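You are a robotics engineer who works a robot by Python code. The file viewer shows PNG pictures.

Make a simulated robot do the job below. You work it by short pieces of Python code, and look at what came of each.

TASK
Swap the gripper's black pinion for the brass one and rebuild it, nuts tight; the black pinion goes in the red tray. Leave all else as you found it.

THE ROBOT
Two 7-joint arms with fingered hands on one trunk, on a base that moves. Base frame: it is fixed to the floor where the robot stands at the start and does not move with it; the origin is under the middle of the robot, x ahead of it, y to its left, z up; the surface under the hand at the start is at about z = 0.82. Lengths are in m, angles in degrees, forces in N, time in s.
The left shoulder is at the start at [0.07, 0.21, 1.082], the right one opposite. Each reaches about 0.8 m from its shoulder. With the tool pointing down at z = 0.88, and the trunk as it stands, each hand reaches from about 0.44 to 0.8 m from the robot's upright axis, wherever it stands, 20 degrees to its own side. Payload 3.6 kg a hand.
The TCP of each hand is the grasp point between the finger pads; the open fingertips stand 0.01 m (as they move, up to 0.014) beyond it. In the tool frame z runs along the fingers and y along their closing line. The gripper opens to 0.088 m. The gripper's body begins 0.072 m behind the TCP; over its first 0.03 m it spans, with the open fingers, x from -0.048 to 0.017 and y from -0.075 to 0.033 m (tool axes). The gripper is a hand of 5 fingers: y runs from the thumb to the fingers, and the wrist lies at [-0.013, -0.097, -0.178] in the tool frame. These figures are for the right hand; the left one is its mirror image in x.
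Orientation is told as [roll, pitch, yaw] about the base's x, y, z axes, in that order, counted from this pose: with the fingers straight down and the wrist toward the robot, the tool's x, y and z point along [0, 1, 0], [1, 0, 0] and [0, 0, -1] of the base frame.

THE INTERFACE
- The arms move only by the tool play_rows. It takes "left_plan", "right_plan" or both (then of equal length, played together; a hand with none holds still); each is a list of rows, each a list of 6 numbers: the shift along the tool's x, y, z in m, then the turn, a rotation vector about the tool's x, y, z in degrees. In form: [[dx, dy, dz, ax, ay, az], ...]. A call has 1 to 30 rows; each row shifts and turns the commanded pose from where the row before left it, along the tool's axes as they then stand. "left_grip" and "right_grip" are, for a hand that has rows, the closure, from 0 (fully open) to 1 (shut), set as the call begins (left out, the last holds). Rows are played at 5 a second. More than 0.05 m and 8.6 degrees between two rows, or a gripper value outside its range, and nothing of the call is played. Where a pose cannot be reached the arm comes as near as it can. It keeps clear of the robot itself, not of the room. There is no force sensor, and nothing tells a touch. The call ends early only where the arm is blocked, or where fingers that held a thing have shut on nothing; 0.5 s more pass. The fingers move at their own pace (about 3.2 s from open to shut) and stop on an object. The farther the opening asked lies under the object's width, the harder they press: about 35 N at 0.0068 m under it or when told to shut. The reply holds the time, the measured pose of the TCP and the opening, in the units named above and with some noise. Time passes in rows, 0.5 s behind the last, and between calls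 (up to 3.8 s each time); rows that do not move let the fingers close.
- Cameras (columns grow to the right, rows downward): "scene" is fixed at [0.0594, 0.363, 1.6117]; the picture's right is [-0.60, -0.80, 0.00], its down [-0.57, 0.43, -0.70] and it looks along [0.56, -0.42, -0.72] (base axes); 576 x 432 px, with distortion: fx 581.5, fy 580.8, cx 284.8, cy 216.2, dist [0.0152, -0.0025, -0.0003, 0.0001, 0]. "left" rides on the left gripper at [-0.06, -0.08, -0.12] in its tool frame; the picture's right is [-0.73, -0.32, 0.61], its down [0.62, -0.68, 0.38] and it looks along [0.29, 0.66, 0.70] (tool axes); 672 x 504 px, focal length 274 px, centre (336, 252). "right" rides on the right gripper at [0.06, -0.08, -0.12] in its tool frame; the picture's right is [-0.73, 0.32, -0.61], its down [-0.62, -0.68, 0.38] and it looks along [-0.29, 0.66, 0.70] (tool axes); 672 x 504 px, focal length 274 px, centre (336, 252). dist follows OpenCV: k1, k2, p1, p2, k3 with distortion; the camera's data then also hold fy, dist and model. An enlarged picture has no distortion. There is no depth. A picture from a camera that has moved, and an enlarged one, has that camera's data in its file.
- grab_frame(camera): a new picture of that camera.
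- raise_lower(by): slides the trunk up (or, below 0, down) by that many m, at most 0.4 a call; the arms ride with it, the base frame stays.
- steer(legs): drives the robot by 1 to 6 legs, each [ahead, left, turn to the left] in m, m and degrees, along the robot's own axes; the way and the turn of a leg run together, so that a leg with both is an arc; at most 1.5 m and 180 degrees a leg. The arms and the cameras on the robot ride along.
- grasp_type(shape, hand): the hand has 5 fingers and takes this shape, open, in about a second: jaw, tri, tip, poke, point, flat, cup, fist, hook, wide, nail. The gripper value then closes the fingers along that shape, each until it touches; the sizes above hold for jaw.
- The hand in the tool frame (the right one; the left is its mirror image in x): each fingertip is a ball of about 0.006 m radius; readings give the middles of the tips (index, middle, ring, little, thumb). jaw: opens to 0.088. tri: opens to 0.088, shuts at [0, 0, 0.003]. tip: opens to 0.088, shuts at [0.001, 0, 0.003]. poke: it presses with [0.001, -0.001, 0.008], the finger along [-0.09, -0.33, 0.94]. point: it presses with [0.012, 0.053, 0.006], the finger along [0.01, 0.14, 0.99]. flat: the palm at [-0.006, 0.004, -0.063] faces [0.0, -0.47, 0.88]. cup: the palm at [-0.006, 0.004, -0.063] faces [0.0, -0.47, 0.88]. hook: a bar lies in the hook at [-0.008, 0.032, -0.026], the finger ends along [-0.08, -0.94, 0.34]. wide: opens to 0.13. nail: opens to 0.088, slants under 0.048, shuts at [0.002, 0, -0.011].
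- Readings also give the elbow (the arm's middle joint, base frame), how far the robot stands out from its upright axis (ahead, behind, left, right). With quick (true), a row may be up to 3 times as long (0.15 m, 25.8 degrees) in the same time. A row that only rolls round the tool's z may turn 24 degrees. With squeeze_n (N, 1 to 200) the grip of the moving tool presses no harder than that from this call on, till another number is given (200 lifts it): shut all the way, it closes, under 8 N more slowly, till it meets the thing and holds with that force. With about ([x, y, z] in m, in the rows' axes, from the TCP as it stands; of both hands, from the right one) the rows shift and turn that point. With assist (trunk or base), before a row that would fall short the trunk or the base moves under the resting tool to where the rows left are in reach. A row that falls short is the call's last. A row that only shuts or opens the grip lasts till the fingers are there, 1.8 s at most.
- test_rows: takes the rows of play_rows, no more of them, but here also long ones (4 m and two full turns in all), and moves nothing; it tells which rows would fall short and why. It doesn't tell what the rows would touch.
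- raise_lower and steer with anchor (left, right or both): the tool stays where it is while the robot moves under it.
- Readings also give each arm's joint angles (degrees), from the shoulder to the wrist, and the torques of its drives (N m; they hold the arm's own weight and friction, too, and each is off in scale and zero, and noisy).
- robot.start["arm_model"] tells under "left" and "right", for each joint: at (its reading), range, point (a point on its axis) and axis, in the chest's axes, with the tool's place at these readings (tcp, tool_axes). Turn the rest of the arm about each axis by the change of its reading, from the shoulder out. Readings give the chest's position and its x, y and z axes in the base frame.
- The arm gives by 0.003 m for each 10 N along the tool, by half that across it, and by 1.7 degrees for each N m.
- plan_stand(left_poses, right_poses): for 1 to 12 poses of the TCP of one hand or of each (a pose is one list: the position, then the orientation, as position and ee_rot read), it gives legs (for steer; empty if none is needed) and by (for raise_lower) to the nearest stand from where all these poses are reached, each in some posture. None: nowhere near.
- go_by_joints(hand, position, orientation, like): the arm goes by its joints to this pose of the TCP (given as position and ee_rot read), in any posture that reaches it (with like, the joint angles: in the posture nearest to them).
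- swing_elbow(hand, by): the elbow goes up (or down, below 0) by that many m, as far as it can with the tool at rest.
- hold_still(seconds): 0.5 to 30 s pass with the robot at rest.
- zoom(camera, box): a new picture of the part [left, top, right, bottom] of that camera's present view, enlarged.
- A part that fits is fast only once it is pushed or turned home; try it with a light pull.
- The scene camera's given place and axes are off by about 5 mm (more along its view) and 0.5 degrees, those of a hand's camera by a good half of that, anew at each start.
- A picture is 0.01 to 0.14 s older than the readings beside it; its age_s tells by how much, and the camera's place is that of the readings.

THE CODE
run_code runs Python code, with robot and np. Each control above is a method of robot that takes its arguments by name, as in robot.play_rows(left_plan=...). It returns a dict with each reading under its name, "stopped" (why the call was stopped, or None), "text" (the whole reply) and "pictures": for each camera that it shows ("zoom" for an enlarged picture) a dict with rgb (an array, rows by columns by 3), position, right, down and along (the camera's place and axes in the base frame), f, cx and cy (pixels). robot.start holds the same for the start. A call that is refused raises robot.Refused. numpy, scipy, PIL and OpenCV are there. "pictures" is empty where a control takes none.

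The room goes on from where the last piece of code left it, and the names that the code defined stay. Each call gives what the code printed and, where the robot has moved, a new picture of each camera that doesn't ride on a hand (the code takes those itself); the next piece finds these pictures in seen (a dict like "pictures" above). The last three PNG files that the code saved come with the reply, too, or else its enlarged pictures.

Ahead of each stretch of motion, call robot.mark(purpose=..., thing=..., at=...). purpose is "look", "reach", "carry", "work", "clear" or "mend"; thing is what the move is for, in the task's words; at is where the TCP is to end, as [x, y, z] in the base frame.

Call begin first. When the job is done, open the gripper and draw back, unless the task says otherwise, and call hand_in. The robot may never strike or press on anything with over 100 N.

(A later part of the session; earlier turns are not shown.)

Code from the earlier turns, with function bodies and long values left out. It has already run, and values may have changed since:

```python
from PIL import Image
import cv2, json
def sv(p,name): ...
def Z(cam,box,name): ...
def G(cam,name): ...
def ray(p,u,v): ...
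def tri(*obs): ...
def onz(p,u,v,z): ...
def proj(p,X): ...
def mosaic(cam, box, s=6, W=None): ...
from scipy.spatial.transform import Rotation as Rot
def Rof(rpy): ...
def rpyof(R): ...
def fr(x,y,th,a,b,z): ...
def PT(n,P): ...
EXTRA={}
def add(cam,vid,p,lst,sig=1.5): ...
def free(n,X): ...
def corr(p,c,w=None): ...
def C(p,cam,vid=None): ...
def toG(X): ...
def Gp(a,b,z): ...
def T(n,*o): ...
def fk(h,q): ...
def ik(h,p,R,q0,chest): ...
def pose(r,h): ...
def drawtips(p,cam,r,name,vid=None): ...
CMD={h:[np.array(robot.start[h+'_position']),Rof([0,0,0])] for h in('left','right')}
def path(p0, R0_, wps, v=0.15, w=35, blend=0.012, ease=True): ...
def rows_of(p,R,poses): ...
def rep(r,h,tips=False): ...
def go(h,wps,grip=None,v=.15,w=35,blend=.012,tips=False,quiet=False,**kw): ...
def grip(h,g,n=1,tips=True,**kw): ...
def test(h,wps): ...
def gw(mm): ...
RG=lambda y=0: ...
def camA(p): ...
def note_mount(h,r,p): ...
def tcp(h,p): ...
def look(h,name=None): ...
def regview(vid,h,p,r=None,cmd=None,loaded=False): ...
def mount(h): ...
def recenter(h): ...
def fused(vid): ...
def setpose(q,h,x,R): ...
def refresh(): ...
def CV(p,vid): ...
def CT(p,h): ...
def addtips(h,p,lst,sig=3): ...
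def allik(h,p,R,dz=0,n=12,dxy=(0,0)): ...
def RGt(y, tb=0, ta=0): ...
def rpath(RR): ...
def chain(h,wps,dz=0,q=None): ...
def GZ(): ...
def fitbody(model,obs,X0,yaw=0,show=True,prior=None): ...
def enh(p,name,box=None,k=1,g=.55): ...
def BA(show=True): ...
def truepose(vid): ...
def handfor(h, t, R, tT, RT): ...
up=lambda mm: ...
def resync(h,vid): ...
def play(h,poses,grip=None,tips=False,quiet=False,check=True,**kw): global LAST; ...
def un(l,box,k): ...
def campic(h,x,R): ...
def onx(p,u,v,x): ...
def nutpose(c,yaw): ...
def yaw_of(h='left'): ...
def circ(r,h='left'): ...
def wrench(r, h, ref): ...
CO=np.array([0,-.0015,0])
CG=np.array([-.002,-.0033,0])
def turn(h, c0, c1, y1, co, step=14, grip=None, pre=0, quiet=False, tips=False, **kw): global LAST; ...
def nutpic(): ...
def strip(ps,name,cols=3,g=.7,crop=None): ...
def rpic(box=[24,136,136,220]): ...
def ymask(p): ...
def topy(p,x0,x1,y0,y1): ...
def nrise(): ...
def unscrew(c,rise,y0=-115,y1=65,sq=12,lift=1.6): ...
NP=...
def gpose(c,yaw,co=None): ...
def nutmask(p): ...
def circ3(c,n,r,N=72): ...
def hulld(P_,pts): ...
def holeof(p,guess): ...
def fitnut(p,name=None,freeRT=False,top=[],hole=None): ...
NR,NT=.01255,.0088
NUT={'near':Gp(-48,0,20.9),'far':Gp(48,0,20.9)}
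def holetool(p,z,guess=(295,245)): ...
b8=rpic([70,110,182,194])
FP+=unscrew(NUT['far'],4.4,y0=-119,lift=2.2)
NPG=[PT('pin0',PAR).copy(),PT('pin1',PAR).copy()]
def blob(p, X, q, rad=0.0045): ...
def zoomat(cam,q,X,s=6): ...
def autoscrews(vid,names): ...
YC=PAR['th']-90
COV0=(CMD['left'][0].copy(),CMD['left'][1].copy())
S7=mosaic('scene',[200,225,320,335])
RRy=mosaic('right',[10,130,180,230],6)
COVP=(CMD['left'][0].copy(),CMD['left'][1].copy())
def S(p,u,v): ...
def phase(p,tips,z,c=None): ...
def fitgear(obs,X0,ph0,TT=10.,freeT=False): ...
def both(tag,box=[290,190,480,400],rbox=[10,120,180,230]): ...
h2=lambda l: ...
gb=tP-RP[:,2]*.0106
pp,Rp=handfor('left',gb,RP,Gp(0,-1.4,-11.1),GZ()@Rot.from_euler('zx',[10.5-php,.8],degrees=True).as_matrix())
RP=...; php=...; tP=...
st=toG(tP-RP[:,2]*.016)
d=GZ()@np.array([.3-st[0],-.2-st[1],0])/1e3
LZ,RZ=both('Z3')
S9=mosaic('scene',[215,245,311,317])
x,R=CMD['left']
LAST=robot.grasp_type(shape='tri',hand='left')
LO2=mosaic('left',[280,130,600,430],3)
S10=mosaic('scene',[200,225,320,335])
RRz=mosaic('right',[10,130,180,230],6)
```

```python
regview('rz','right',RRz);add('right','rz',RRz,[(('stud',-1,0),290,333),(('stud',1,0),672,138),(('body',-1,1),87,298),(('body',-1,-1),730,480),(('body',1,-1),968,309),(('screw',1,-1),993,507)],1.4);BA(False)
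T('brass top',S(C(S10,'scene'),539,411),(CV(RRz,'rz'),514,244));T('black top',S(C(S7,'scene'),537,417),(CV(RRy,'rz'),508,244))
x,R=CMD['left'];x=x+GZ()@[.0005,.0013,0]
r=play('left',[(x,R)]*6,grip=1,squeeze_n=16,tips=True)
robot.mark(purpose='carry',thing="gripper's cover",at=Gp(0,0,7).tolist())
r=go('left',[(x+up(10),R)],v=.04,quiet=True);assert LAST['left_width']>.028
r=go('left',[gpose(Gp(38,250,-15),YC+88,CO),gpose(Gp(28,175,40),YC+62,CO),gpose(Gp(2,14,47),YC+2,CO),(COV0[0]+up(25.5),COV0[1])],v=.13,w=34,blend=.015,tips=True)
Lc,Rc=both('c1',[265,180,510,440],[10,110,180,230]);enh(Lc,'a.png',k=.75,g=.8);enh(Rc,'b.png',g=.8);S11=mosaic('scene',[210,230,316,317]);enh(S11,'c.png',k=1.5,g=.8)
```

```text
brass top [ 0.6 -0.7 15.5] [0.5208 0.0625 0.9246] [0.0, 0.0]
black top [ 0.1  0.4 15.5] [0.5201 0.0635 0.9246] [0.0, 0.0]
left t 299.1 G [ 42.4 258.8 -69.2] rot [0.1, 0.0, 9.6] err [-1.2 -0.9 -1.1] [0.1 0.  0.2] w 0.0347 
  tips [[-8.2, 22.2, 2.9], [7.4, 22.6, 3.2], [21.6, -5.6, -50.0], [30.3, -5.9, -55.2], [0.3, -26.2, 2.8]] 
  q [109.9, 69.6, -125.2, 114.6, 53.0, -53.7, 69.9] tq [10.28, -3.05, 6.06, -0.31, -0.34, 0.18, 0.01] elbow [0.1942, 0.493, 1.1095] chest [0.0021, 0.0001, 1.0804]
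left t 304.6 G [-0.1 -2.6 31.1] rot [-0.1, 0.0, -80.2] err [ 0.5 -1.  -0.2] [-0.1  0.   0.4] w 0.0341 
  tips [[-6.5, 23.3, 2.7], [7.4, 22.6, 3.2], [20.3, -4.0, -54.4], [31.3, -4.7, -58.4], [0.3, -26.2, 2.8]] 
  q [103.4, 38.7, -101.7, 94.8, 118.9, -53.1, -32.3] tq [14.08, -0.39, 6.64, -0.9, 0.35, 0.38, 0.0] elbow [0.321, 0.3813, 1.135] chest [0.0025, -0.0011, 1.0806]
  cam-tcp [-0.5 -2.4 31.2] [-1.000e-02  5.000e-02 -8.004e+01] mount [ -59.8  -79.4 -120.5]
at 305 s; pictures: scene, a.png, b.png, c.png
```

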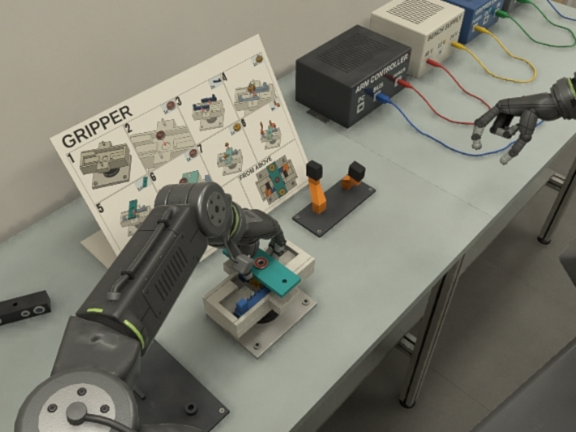

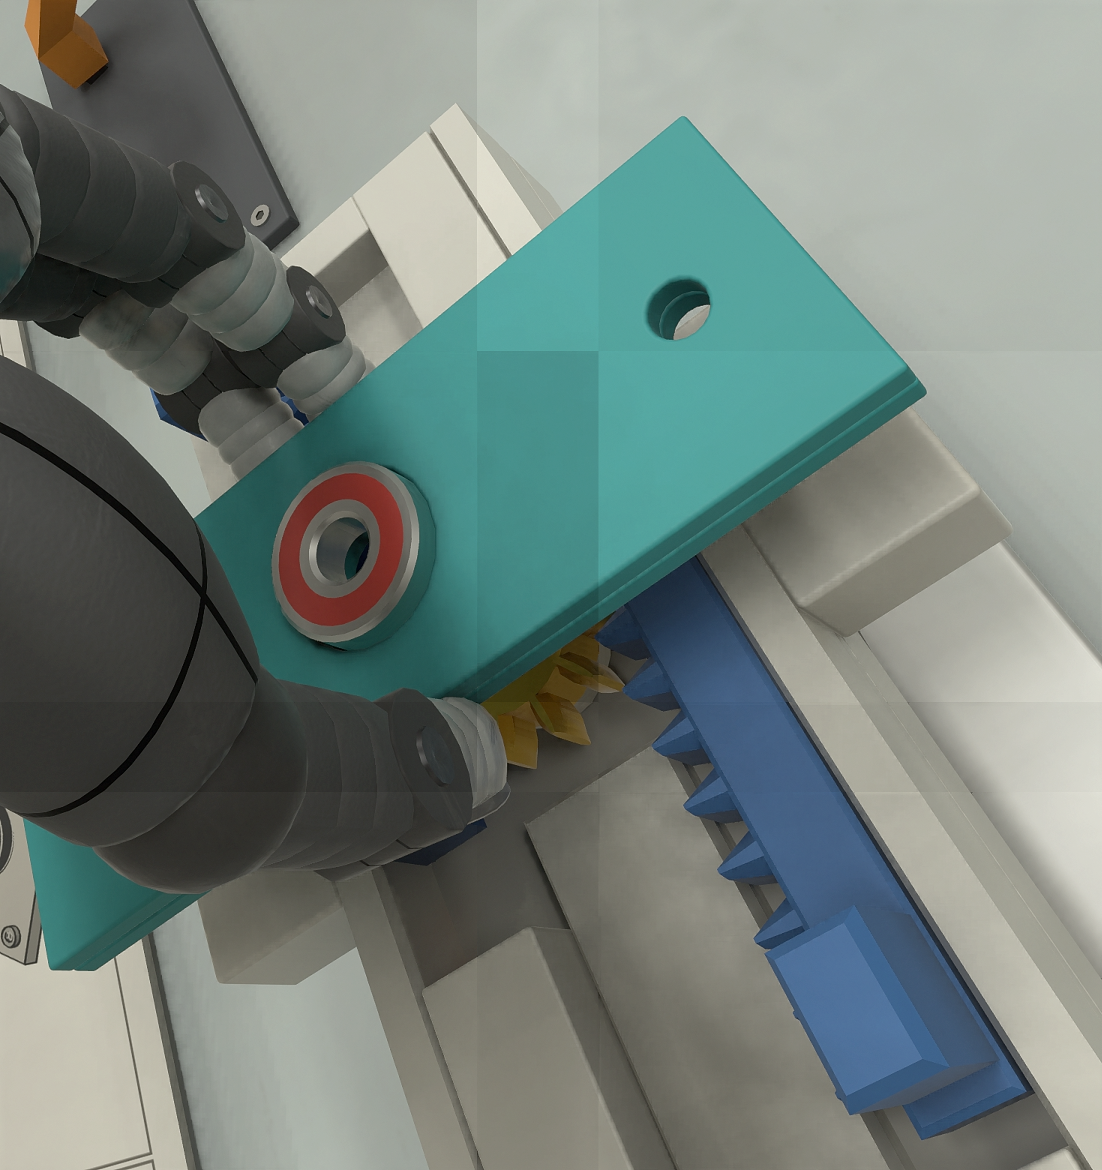

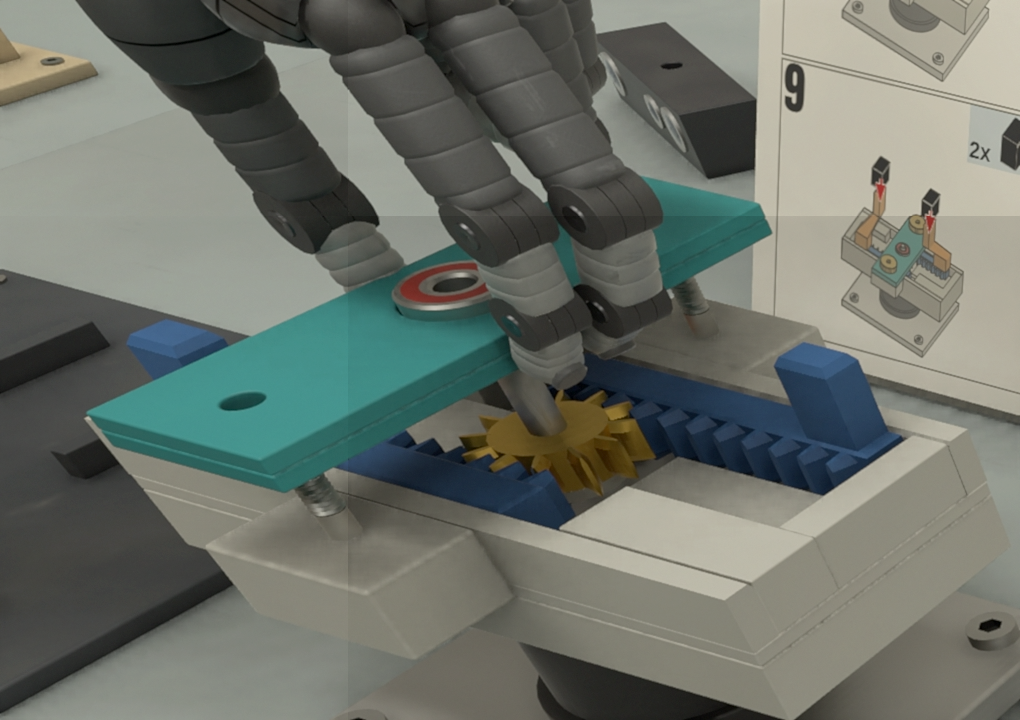

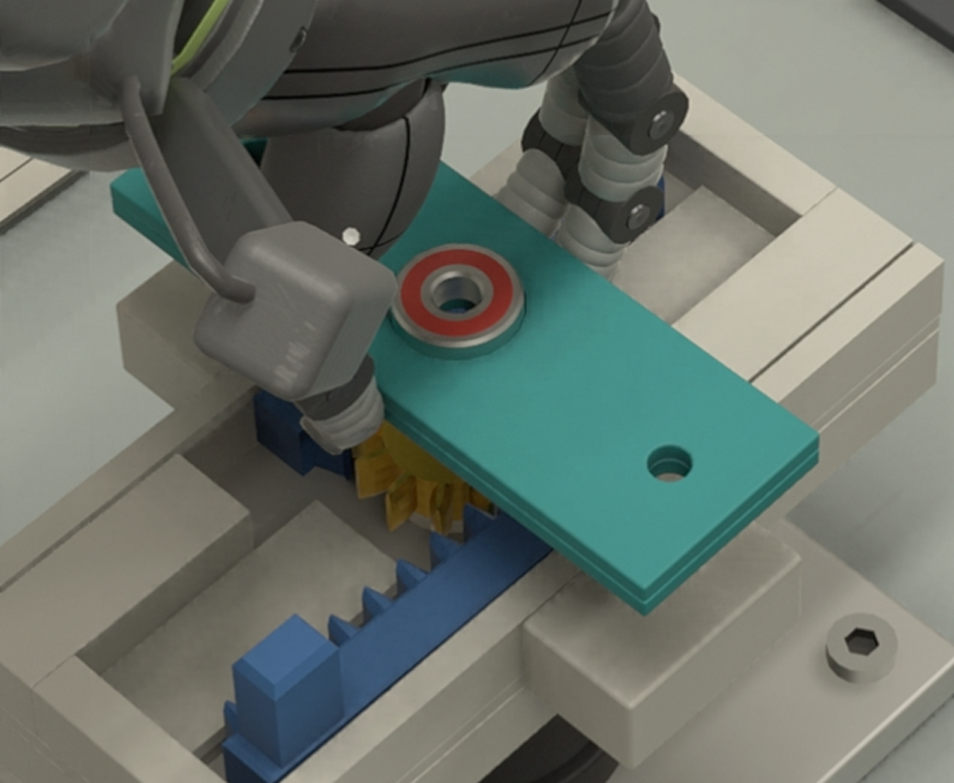

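```python
sc_=lambda l,k:[(n,(u+.5)/k-.5,(v+.5)/k-.5) for n,u,v in l]
add('left','lc1',Lc,sc_([(('body',-1,-1),456,102),(('rs',-1,1),260,214)],.75),1.4)
add('right','rc1',Rc,[(('body',-1,-1),727,600),(('body',1,-1),966,429),(('screw',1,-1),991,627)],1.4);BA(False)
CM={'h-':[-48,0,7.7],'h+':[48,0,7.7]}
for i,n1 in((-1,'n'),(1,'f')):
    for j,n2 in((-1,'r'),(1,'l')): CM['t'+n1+n2]=[61.6*i,20.8*j,7.6];CM['b'+n1+n2]=[61.7*i,20.8*j,.2]
tC,RCv=fitbody(CM,[(CV(Lc,'lc1'),sc_([('tnr',683,115),('tnl',908,367),('bnl',927,393),('h-',678.5,308),('tfl',52,969),('bfl',95,970)],.75)),
 (CV(Rc,'rc1'),[('tnl',86,412),('bnr',284,492),('tfr',760,204),('bfr',773,233),('h-',243,401)]),
 (C(S11,'scene'),sc_([('tnr',819,434),('bnl',645,615),('h-',669.5,463),('tfl',110,184)],1.5))],Gp(0,0,24))
T('hole',(CV(Lc,'lc1'),678.5/.75,308/.75),(CV(Rc,'rc1'),243,401),S(C(S11,'scene'),669.5,463))
T('bearing',(CV(Lc,'lc1'),340/.75,551/.75),(CV(Rc,'rc1'),452,285),S(C(S11,'scene'),456,291))
print(toG(truepose('lc1')[0]))
```

```text
pose [-1.7 -0.7 25.6] rot [-0.1 -0.   0.4] res [0, 2, -3, 0, 0, -1, 1, 0, 0, -1, 0, -1, 1, -1, 1, 0, -2, -1, -1, -1, -1, -1, -1, 1, -2, 2, -1, 1, -1, 1]
hole [-49.7  -1.3  33.2] [0.4712 0.0537 0.9424] [0.0002, 0.0001, 0.0002]
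bearing [-1.5 -0.9 36.1] [0.5187 0.0619 0.9453] [0.0004, 0.0006, 0.0006]
[ 0.  -1.8 31.3]
at 305 s; pictures: none, as the robot has not moved
```

```python
pp,Rp=handfor('left',tC,RCv,Gp(.1,-.1,0),GZ())
r=play('left',[(pp+up(z),Rp) for z in(24,22.5,21.5,20,18,16,13.5,11,9,7.5)],tips=True)
Lc,Rc=both('c2',[265,180,510,440],[10,110,180,230]);enh(Lc,'a.png',k=.75,g=.8);enh(Rc,'b.png',g=.8)
```

```text
left t 306.9 G [ 1.6 -2.2 12.7] rot [0.0, 0.1, -80.6] err [ 0.4 -1.2 -0.5] [ 0.  -0.   0.4] w 0.0324 
  tips [[-8.6, 23.5, 4.2], [8.0, 22.6, 3.8], [21.9, -3.9, -55.3], [31.3, -4.7, -58.4], [0.3, -26.2, 2.8]] 
  q [101.1, 38.6, -101.9, 94.4, 117.8, -52.0, -33.7] tq [14.26, -1.11, 6.42, -1.07, 0.27, 0.51, 0.01] elbow [0.3227, 0.3811, 1.1249] chest [0.0025, -0.0011, 1.0806]
  cam-tcp [ 1.6 -1.8 12.4] [-1.100e-01  3.000e-02 -8.058e+01] mount [ -58.8  -80.  -120.1]
at 307 s; pictures: scene, a.png, b.png
```

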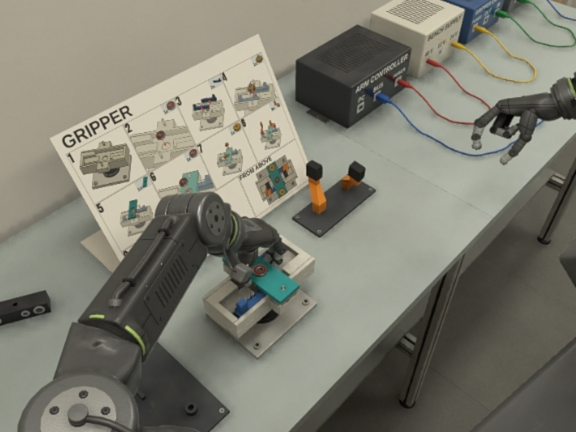

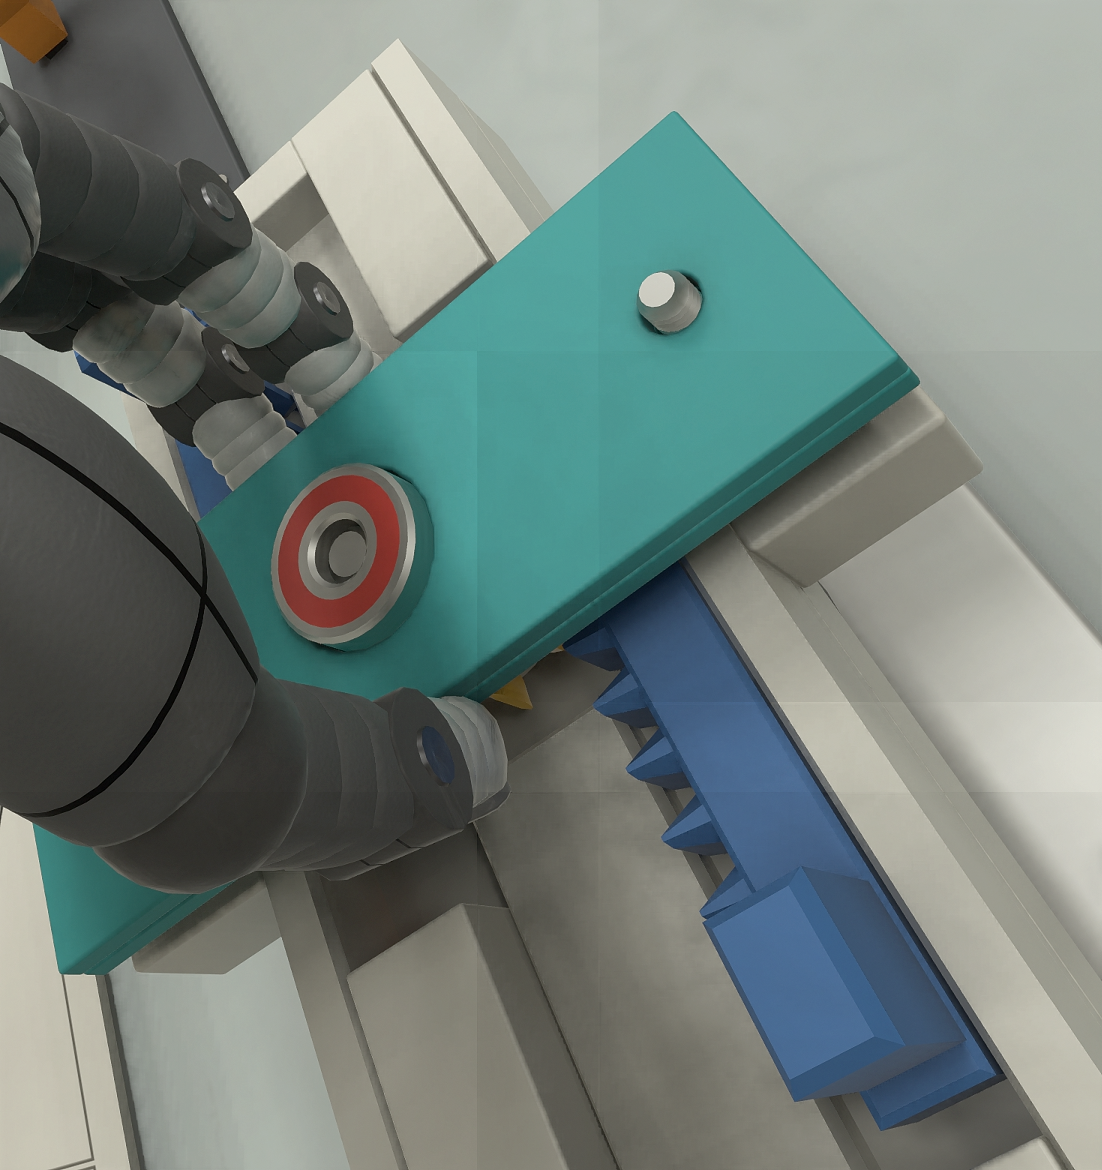

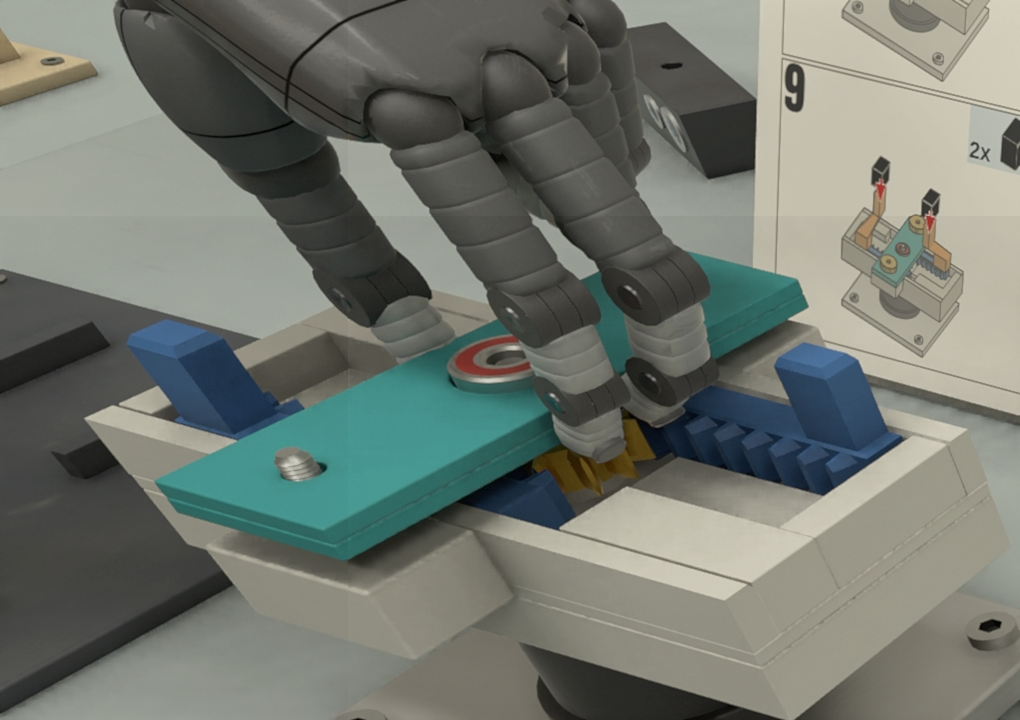

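```python
r=play('left',[(pp+up(z),Rp) for z in(5.5,3,1,-.3)])
robot.mark(purpose='clear',thing="gripper's cover",at=(pp+up(30)).tolist())
r=grip('left',gw(55),1,tips=False)
x,R=CMD['left'];r=go('left',[(x+up(24),R)],v=.1,quiet=True)
offP=GZ()@np.array([-.0013,-.0006,-.0005])
robot.mark(purpose='reach',thing='far nut',at=(NPG[0]+up(13)).tolist())
r=go('left',[gpose(Gp(-5,35,50),YC+12,CO),gpose(Gp(-42,200,22),-12,CO),gpose(NPG[0]+up(42)-offP,0,CO),gpose(NPG[0]+up(13.1)-offP,0,CO)],grip=gw(40),v=.16,w=38,blend=.012)
a=nutpic();print(holetool(a,-1.3,(285,240)));enh(a,'a.png',g=.8)
S12=mosaic('scene',[200,225,320,335]);sv(S12,'b.png');RR2=mosaic('right',[10,130,180,230],6);sv(RR2,'c.png')
```

```text
left t 307.9 G [ 0.2 -0.3  6.8] rot [0.0, 0.0, -80.6] err [-1.   0.7  1.4] [ 0.  -0.1  0.4] w 0.0326 
left t 309.8 G [ 2.1 -0.6  5.6] rot [-0.1, 0.1, -80.6] err [0.9 0.4 0.2] [-0.1 -0.   0.4] w 0.0585 
left t 314.9 G [-48.6 259.9 -61.3] rot [0.1, 0.4, 0.3] err [-2.1 -0.1  0.2] [0.1 0.4 0.3] w 0.0392 
[ 1.  -1.1 -1.3]
at 315 s; pictures: scene, a.png, b.png, c.png
```

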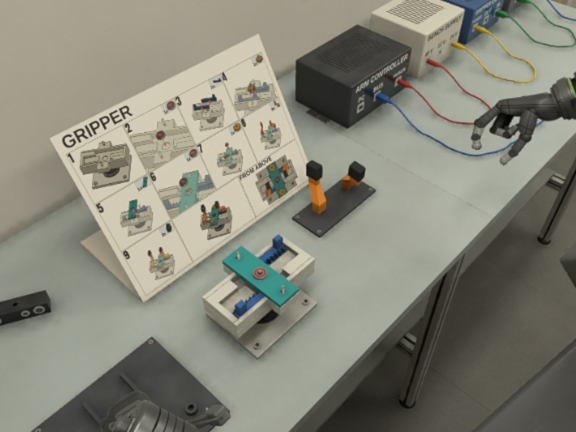

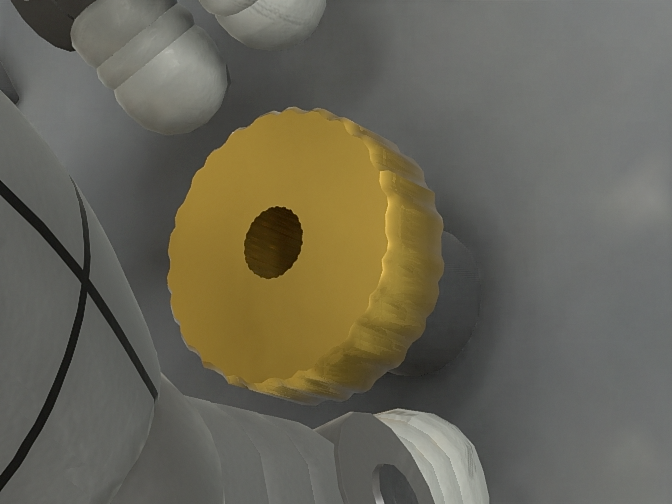

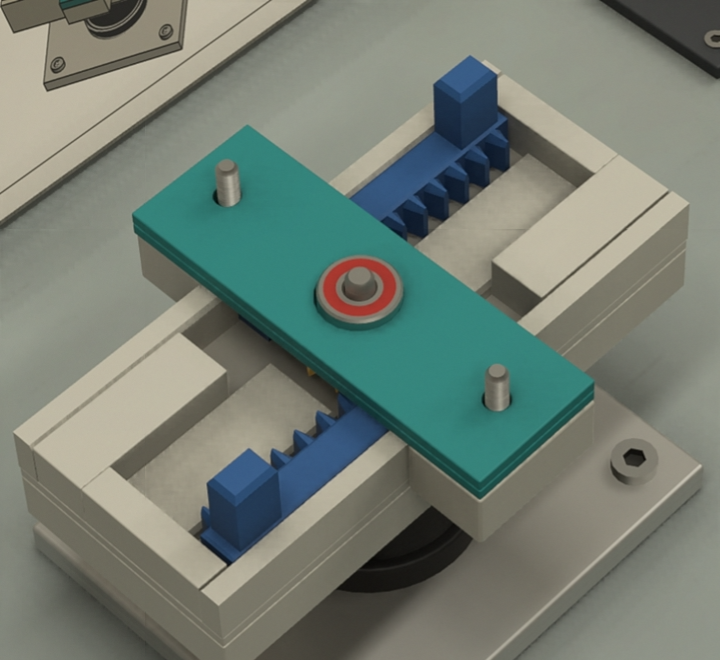

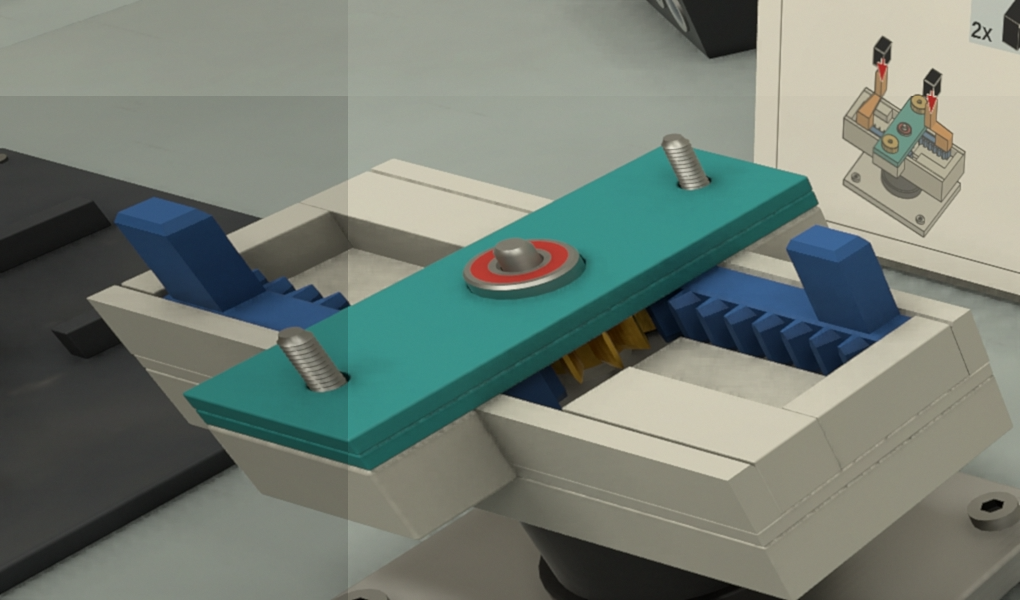

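```python
x,R=CMD['left'];x=x+R@[.0012,.0003,0]
r=play('left',[(x,R)]*5,grip=1,squeeze_n=12,tips=True)
robot.mark(purpose='carry',thing='far nut',at=(NUT['far']+up(4.5)).tolist())
r=go('left',[(x+up(9),R)],v=.04,quiet=True);assert LAST['left_width']>.012
NUT={'near':Gp(-48,0,20.9),'far':Gp(48,0,20.9)}
r=go('left',[gpose(Gp(-45,248,-20),3,CG),gpose(Gp(-5,140,52),32,CG),gpose(Gp(46,10,60),63,CG),gpose(NUT['far']+up(22),65,CG)],v=.16,w=36,blend=.015,tips=True)
Ln,Rn=both('n1',[280,220,500,440],[10,90,180,230]);enh(Ln,'a.png',k=.75,g=.8);enh(Rn,'b.png',g=.8);NN=nutpic();enh(NN,'c.png',k=1.5,g=.7)
```

```text
left t 316.4 G [-46.1 259.9 -61.8] rot [-0.1, 0.2, 0.3] err [-0.1 -1.2 -0.3] [-0.1  0.2  0.3] w 0.0169 
  tips [[-6.4, 11.1, 3.7], [7.9, 9.6, 3.1], [20.7, -5.6, -48.1], [30.8, -7.4, -53.7], [0.2, -20.6, 2.0]] 
  q [110.5, 86.0, -123.2, 133.0, 50.6, -57.3, 59.6] tq [5.97, -3.64, 5.38, 0.33, -0.42, 0.25, 0.04] elbow [0.1191, 0.5176, 1.0808] chest [0.0027, -0.0007, 1.0806]
left t 321.4 G [46.6  5.2 43. ] rot [-0.1, -0.2, 65.1] err [-1.6  1.3  0.1] [-0.1 -0.2  0.1] w 0.0155 
  tips [[-7.8, 11.0, 4.2], [7.4, 10.5, 3.4], [22.0, -4.1, -55.6], [31.7, -4.1, -59.6], [-0.4, -20.7, 2.3]] 
  q [127.5, -0.8, -137.5, 80.6, 109.1, -80.5, 126.6] tq [15.2, 2.51, 2.89, -3.95, -0.48, -0.24, 0.07] elbow [0.3258, 0.1865, 1.2507] chest [0.0029, -0.0011, 1.0819]
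  cam-tcp [48.9  4.4 43.9] [-5.000e-02 -1.500e-01  6.519e+01] mount [ -61.7  -78.5 -121.3]
at 321 s; pictures: scene, a.png, b.png, c.png
```

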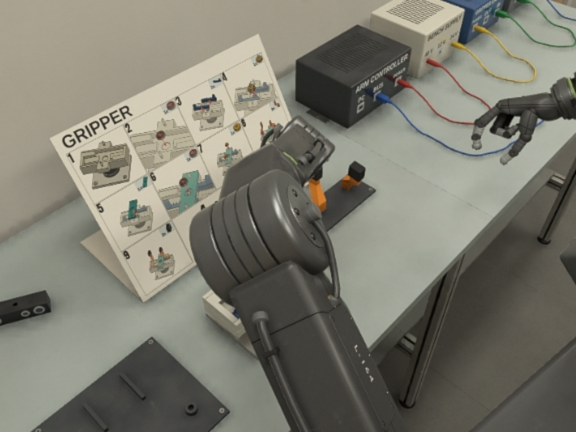

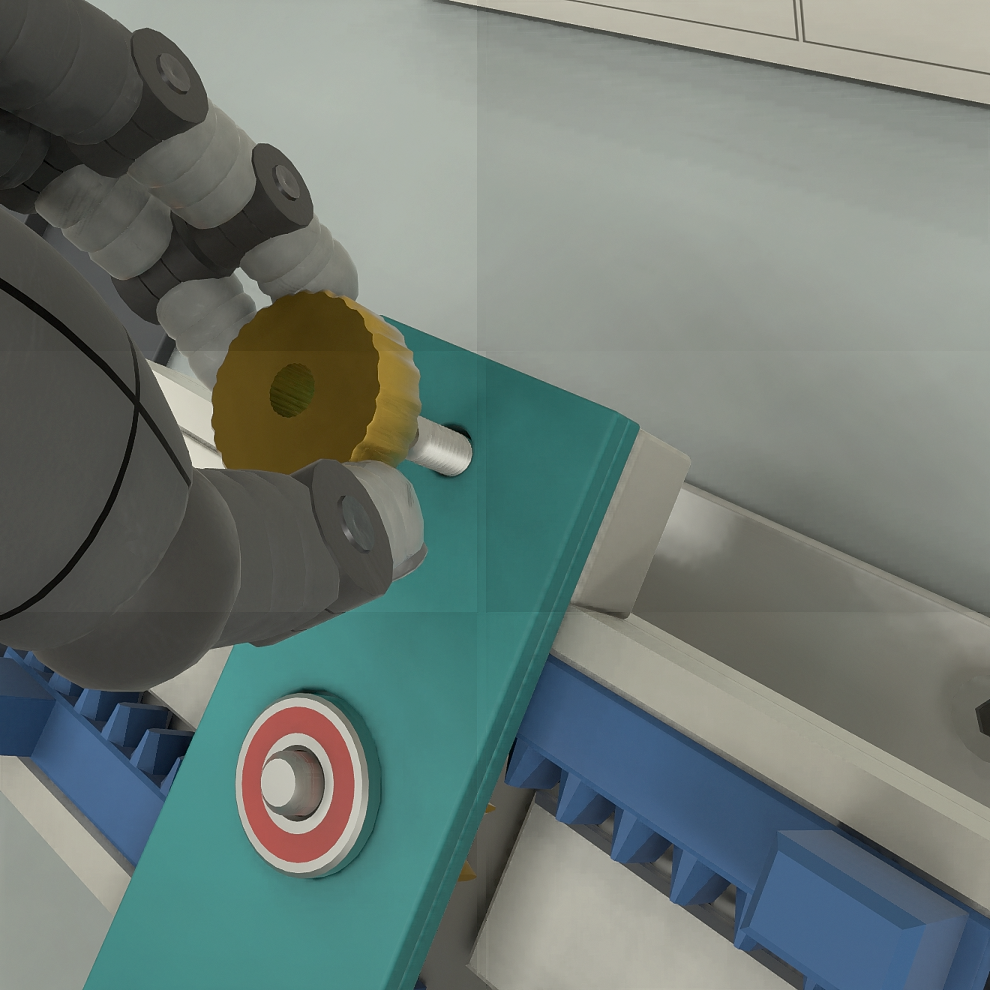

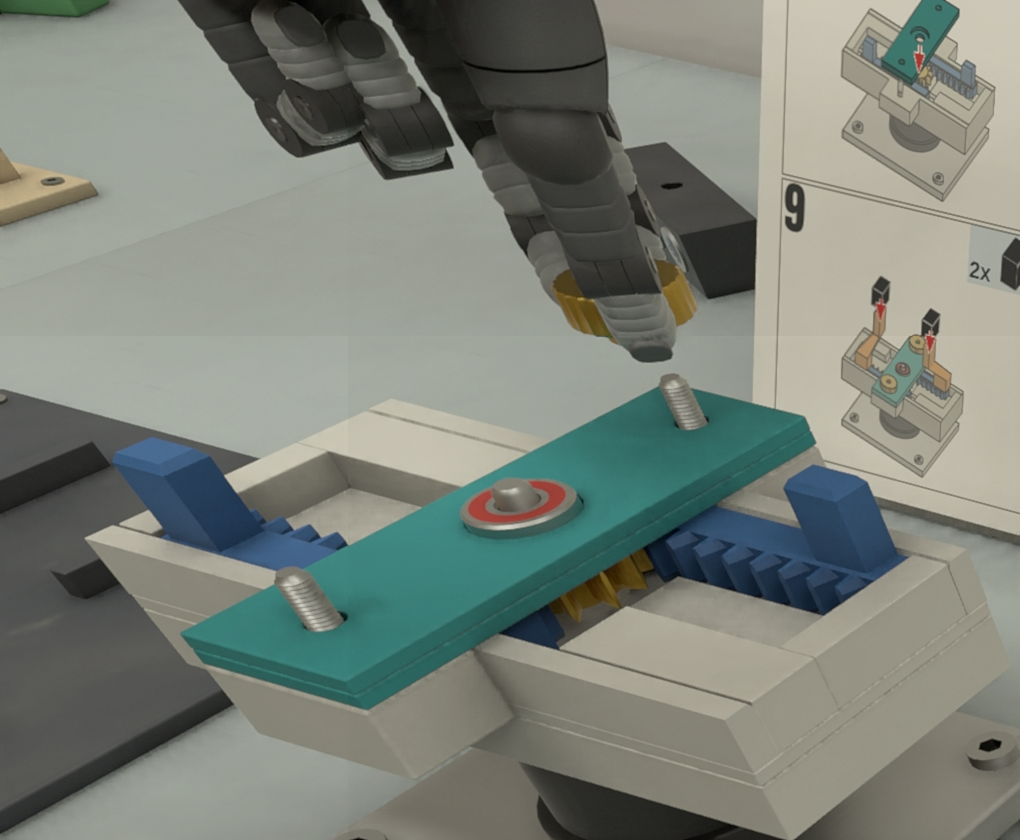

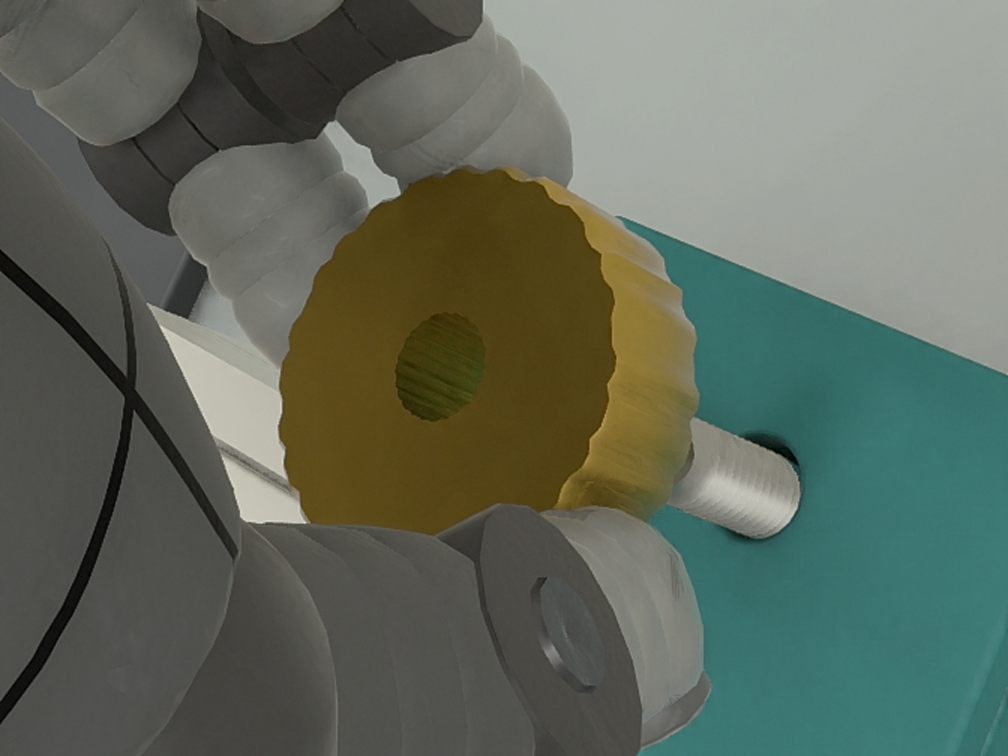

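```python
EXTRA['studc']=lambda P,i,j: fr(P['cx'],P['cy'],P['th'],i*P['na'],0,P['zc'])
free('sh2',Gp(0,0,15.5));free('cfr',Gp(61.6,-20.8,7.6));free('cnr',Gp(-61.6,-20.8,.2))
add('scene','s',S12,[('sh2',358,276),('cfr',247,124),('cnr',594,399)])
add('right','rn1',Rn,[(('stud',-1,0),287,573),(('stud',1,0),669,378),(('body',-1,1),85,539),(('body',-1,-1),727,720),(('body',1,-1),965,549),(('screw',1,-1),990,747),('sh2',510,484),('cfr',804,416),('cnr',369,710)],1.4)
add('left','ln1',NN,sc_([(('studc',1,0),764,495)],1.5),1.5);add('left','ln1',Ln,sc_([('sh2',279,779),('cfr',617,412)],.75),1.5)
BA(False);x,R=truepose('ln1');print(toG(x),toG(CMD['left'][0]))
c,n=fitnut(NN,top=np.array([(560,200),(583,232),(602,272),(612,320),(613,372),(604,420),(586,460),(563,490)])/1.5,hole=np.array([440,366])/1.5)
def nutworld(c,n,vid,zt=None):
    x,R=truepose(vid)
    if zt is not None: o=CT(NN,'left')['position'];c=o+(c-o)*(zt/1e3-o[2])/(c[2]-o[2])
    return x+R@c,R@n,c
def ovl(p,vid,t,n,name,box,k=4):
    im=cv2.resize(p['rgb'][box[1]:box[3],box[0]:box[2]],None,fx=k,fy=k,interpolation=cv2.INTER_CUBIC);q=CV(p,vid)
    for z in(0,NT): cv2.polylines(im,[(((proj(q,circ3(t+n*z,n,NR))-box[:2]+.5)*k-.5)*16).astype(np.int32)],True,(255,0,0),1,cv2.LINE_AA,4)
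    Image.fromarray(im).save(name)
t,nn,c=nutworld(c,n,'ln1',(c[2]*1000-1.3)/2);nb=t+nn*.0143;print(c,toG(t),toG(nb));ovl(Rn,'rn1',t,nn,'a.png',[520,220,740,440])
```

```text
[48.2  4.3 42.7] [48.2  3.8 42.9]
nut top (tool mm) [-1.23 -2.98 -1.97] axis lean x,y [ 0.5 -1.6] dR,dT [ 0. -0.] hole [293.3 244. ]
[-0.00106099 -0.00276315 -0.00163487] [47.5  1.4 44.3] [47.2  1.1 30.1]
at 321 s; pictures: a.png
```

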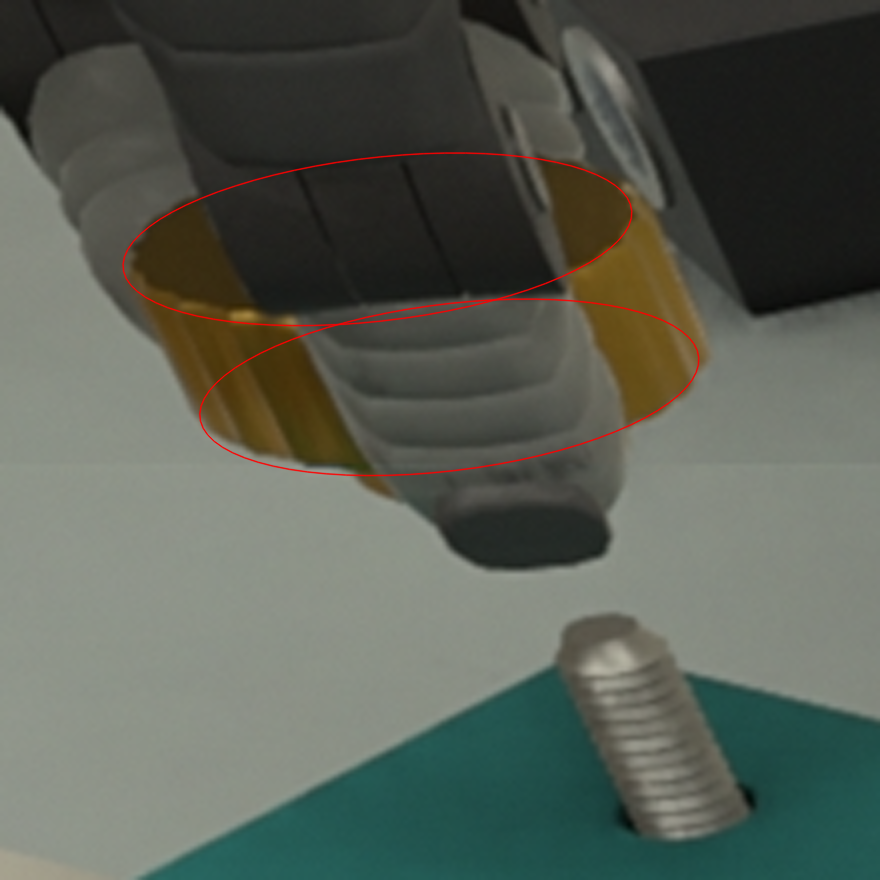

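```python
x,R=CMD['left'];d=GZ()@np.array([.0006,-.001,0])
r=play('left',[(x+d-up(z),R) for z in(3,6,8.5,10.5,12.5,14.5,16.5,18,18.8)],tips=True)
a=nutpic();b=rpic([70,110,182,194]);strip([a,FP[-3],b,b8],'a.png',2);print(holetool(a,-1.6))
```

```text
left t 324.1 G [48.8  3.4 23.5] rot [-0.1, -0.2, 65.1] err [ 0.   0.6 -0.6] [-0.1 -0.2  0.1] w 0.015 
  tips [[-7.8, 11.0, 4.2], [6.7, 11.8, 3.5], [22.0, -4.1, -55.6], [31.7, -4.1, -59.6], [0.0, -19.7, 1.9]] 
  q [125.3, -1.4, -138.0, 80.4, 107.9, -79.4, 128.1] tq [13.92, 1.12, 3.66, -3.89, -0.25, 0.05, 0.06] elbow [0.3306, 0.1826, 1.2393] chest [0.0027, -0.0009, 1.0819]
[-0.2 -2.6 -1.6]
at 324 s; pictures: scene, a.png
```

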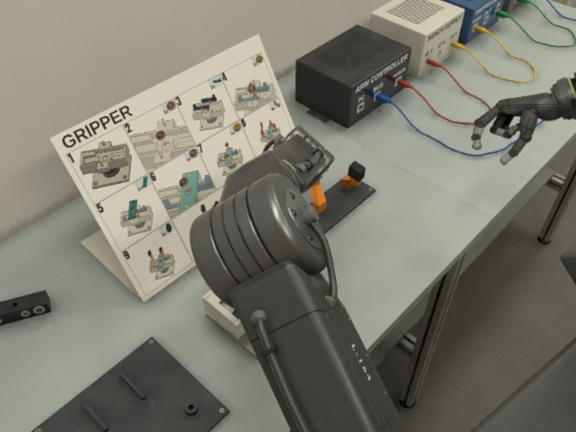

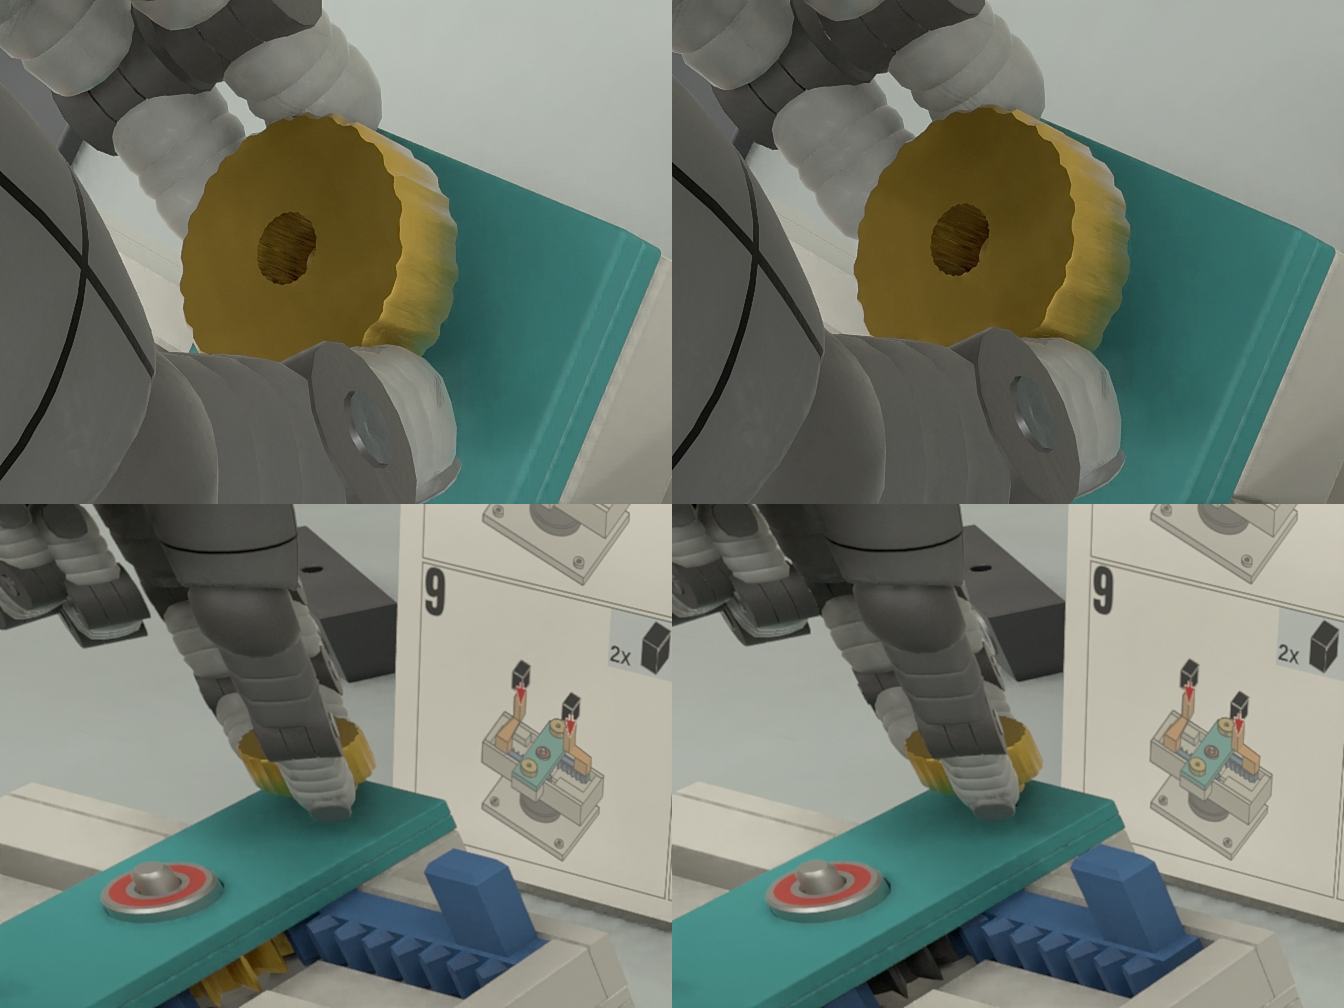

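```python
robot.mark(purpose='work',thing='far nut',at=NUT['far'].tolist())
CG2=np.array([-.0014,-.0028,0])
def screw(c,rise,y0=65,y1=-115,sq=12,step=17,first=False,tips=False):
    cc=c+up(rise);a=None
    if not first: turn('left',cc,cc,y0,CO,step=20,grip=gw(39),pre=1,quiet=True);a=nutpic()
    r=turn('left',cc-up(.3),cc-up(.5*abs(y1-y0)/180+.1),y1,CG2,step=step,grip=1,pre=0 if first else 1,squeeze_n=sq,tips=tips)
    return [a,nutpic()]
cf=NUT['far']+GZ()@[.0003,0,.0004]
SP=screw(cf,3.3,first=True,step=12)
for k in(1,2): SP+=screw(cf,4.1-.5*k)
strip(SP[1:]+[FP[0]],'a.png',3,crop=[150,80,490,400])
```

```text
left t 327.9 G [48.1 -2.9 22.8] rot [0.1, -0.5, -114.5] err [ 0.2  0.2 -1.2] [ 0.1 -0.5  0.5] w 0.016 
left t 336.1 G [47.  -1.9 22.8] rot [-0.2, -0.1, -114.6] err [-0.9  1.2 -1.5] [-0.2 -0.1  0.4] w 0.0161 
left t 344.6 G [46.7 -2.4 23.6] rot [-0.1, 0.1, -114.7] err [-1.2  0.7 -0.2] [-0.1  0.1  0.3] w 0.0185
at 345 s; pictures: scene, a.png
```

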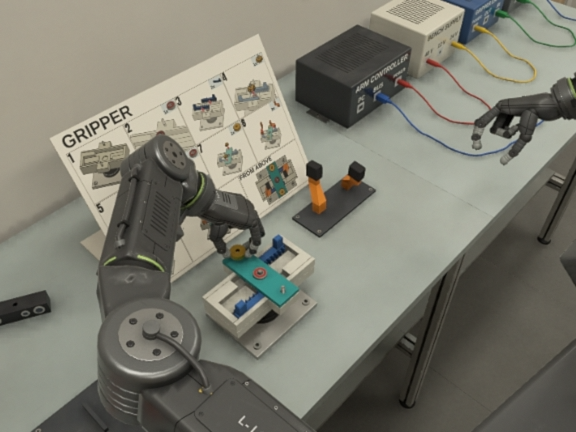

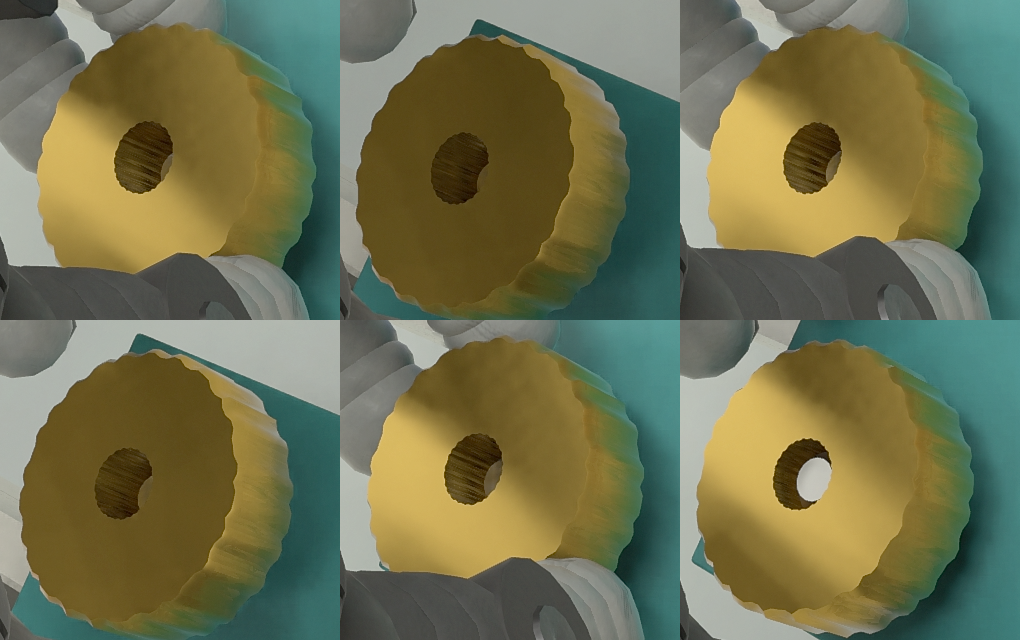

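```python
for k in range(3,7): SP+=screw(cf,4.1-.5*k)
from scipy.ndimage import map_coordinates
def band(p):
    c=holeof(p,(285,238));d=np.array([.92,.39]);rs=np.arange(-24,26,.25)
    h=cv2.cvtColor(p['rgb'],cv2.COLOR_RGB2HSV)[...,1].astype('float32');h=cv2.GaussianBlur(h,(0,0),1)
    v=np.mean([map_coordinates(h,((c+o*np.array([-.39,.92]))[:,None]+d[:,None]*rs)[::-1],order=1) for o in(-4,-2,0,2,4)],0)
    return float(rs[np.gradient(v).argmin()])
print('down',[band(p) for p in SP[1::2]]);print('was',[band(p) for p in FP[0:16:2]],'near',[band(p) for p in NP[0:8:2]])
strip(SP[-3:]+[FP[2],FP[0]],'a.png',3,crop=[150,80,490,400])
```

```text
left t 352.9 G [47.8 -2.2 21.8] rot [0.0, 0.1, -114.8] err [-0.1  0.9 -1.5] [0.  0.1 0.2] w 0.019 
left t 360.9 G [46.4 -1.7 21.3] rot [-0.4, -0.1, -114.8] err [-1.5  1.4 -1.5] [-0.4 -0.1  0.2] w 0.018 
left t 369.4 G [46.  -2.8 22.3] rot [0.1, 0.1, -114.7] err [-1.9  0.3  0. ] [0.1 0.1 0.3] w 0.0178 
left t 377.7 G [46.2 -1.9 22.1] rot [-0.2, -0.1, -114.7] err [-1.7  1.2  0.3] [-0.2 -0.1  0.3] w 0.0172 
down [21.0, 16.75, 13.75, 10.25, 6.75, 6.5, 3.25]
was [-4.5, 0.5, 5.75, 6.5, 9.5, 13.0, 16.75, 19.75] near [1.5, 6.5, 6.75, 21.0]
at 378 s; pictures: scene, a.png
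```

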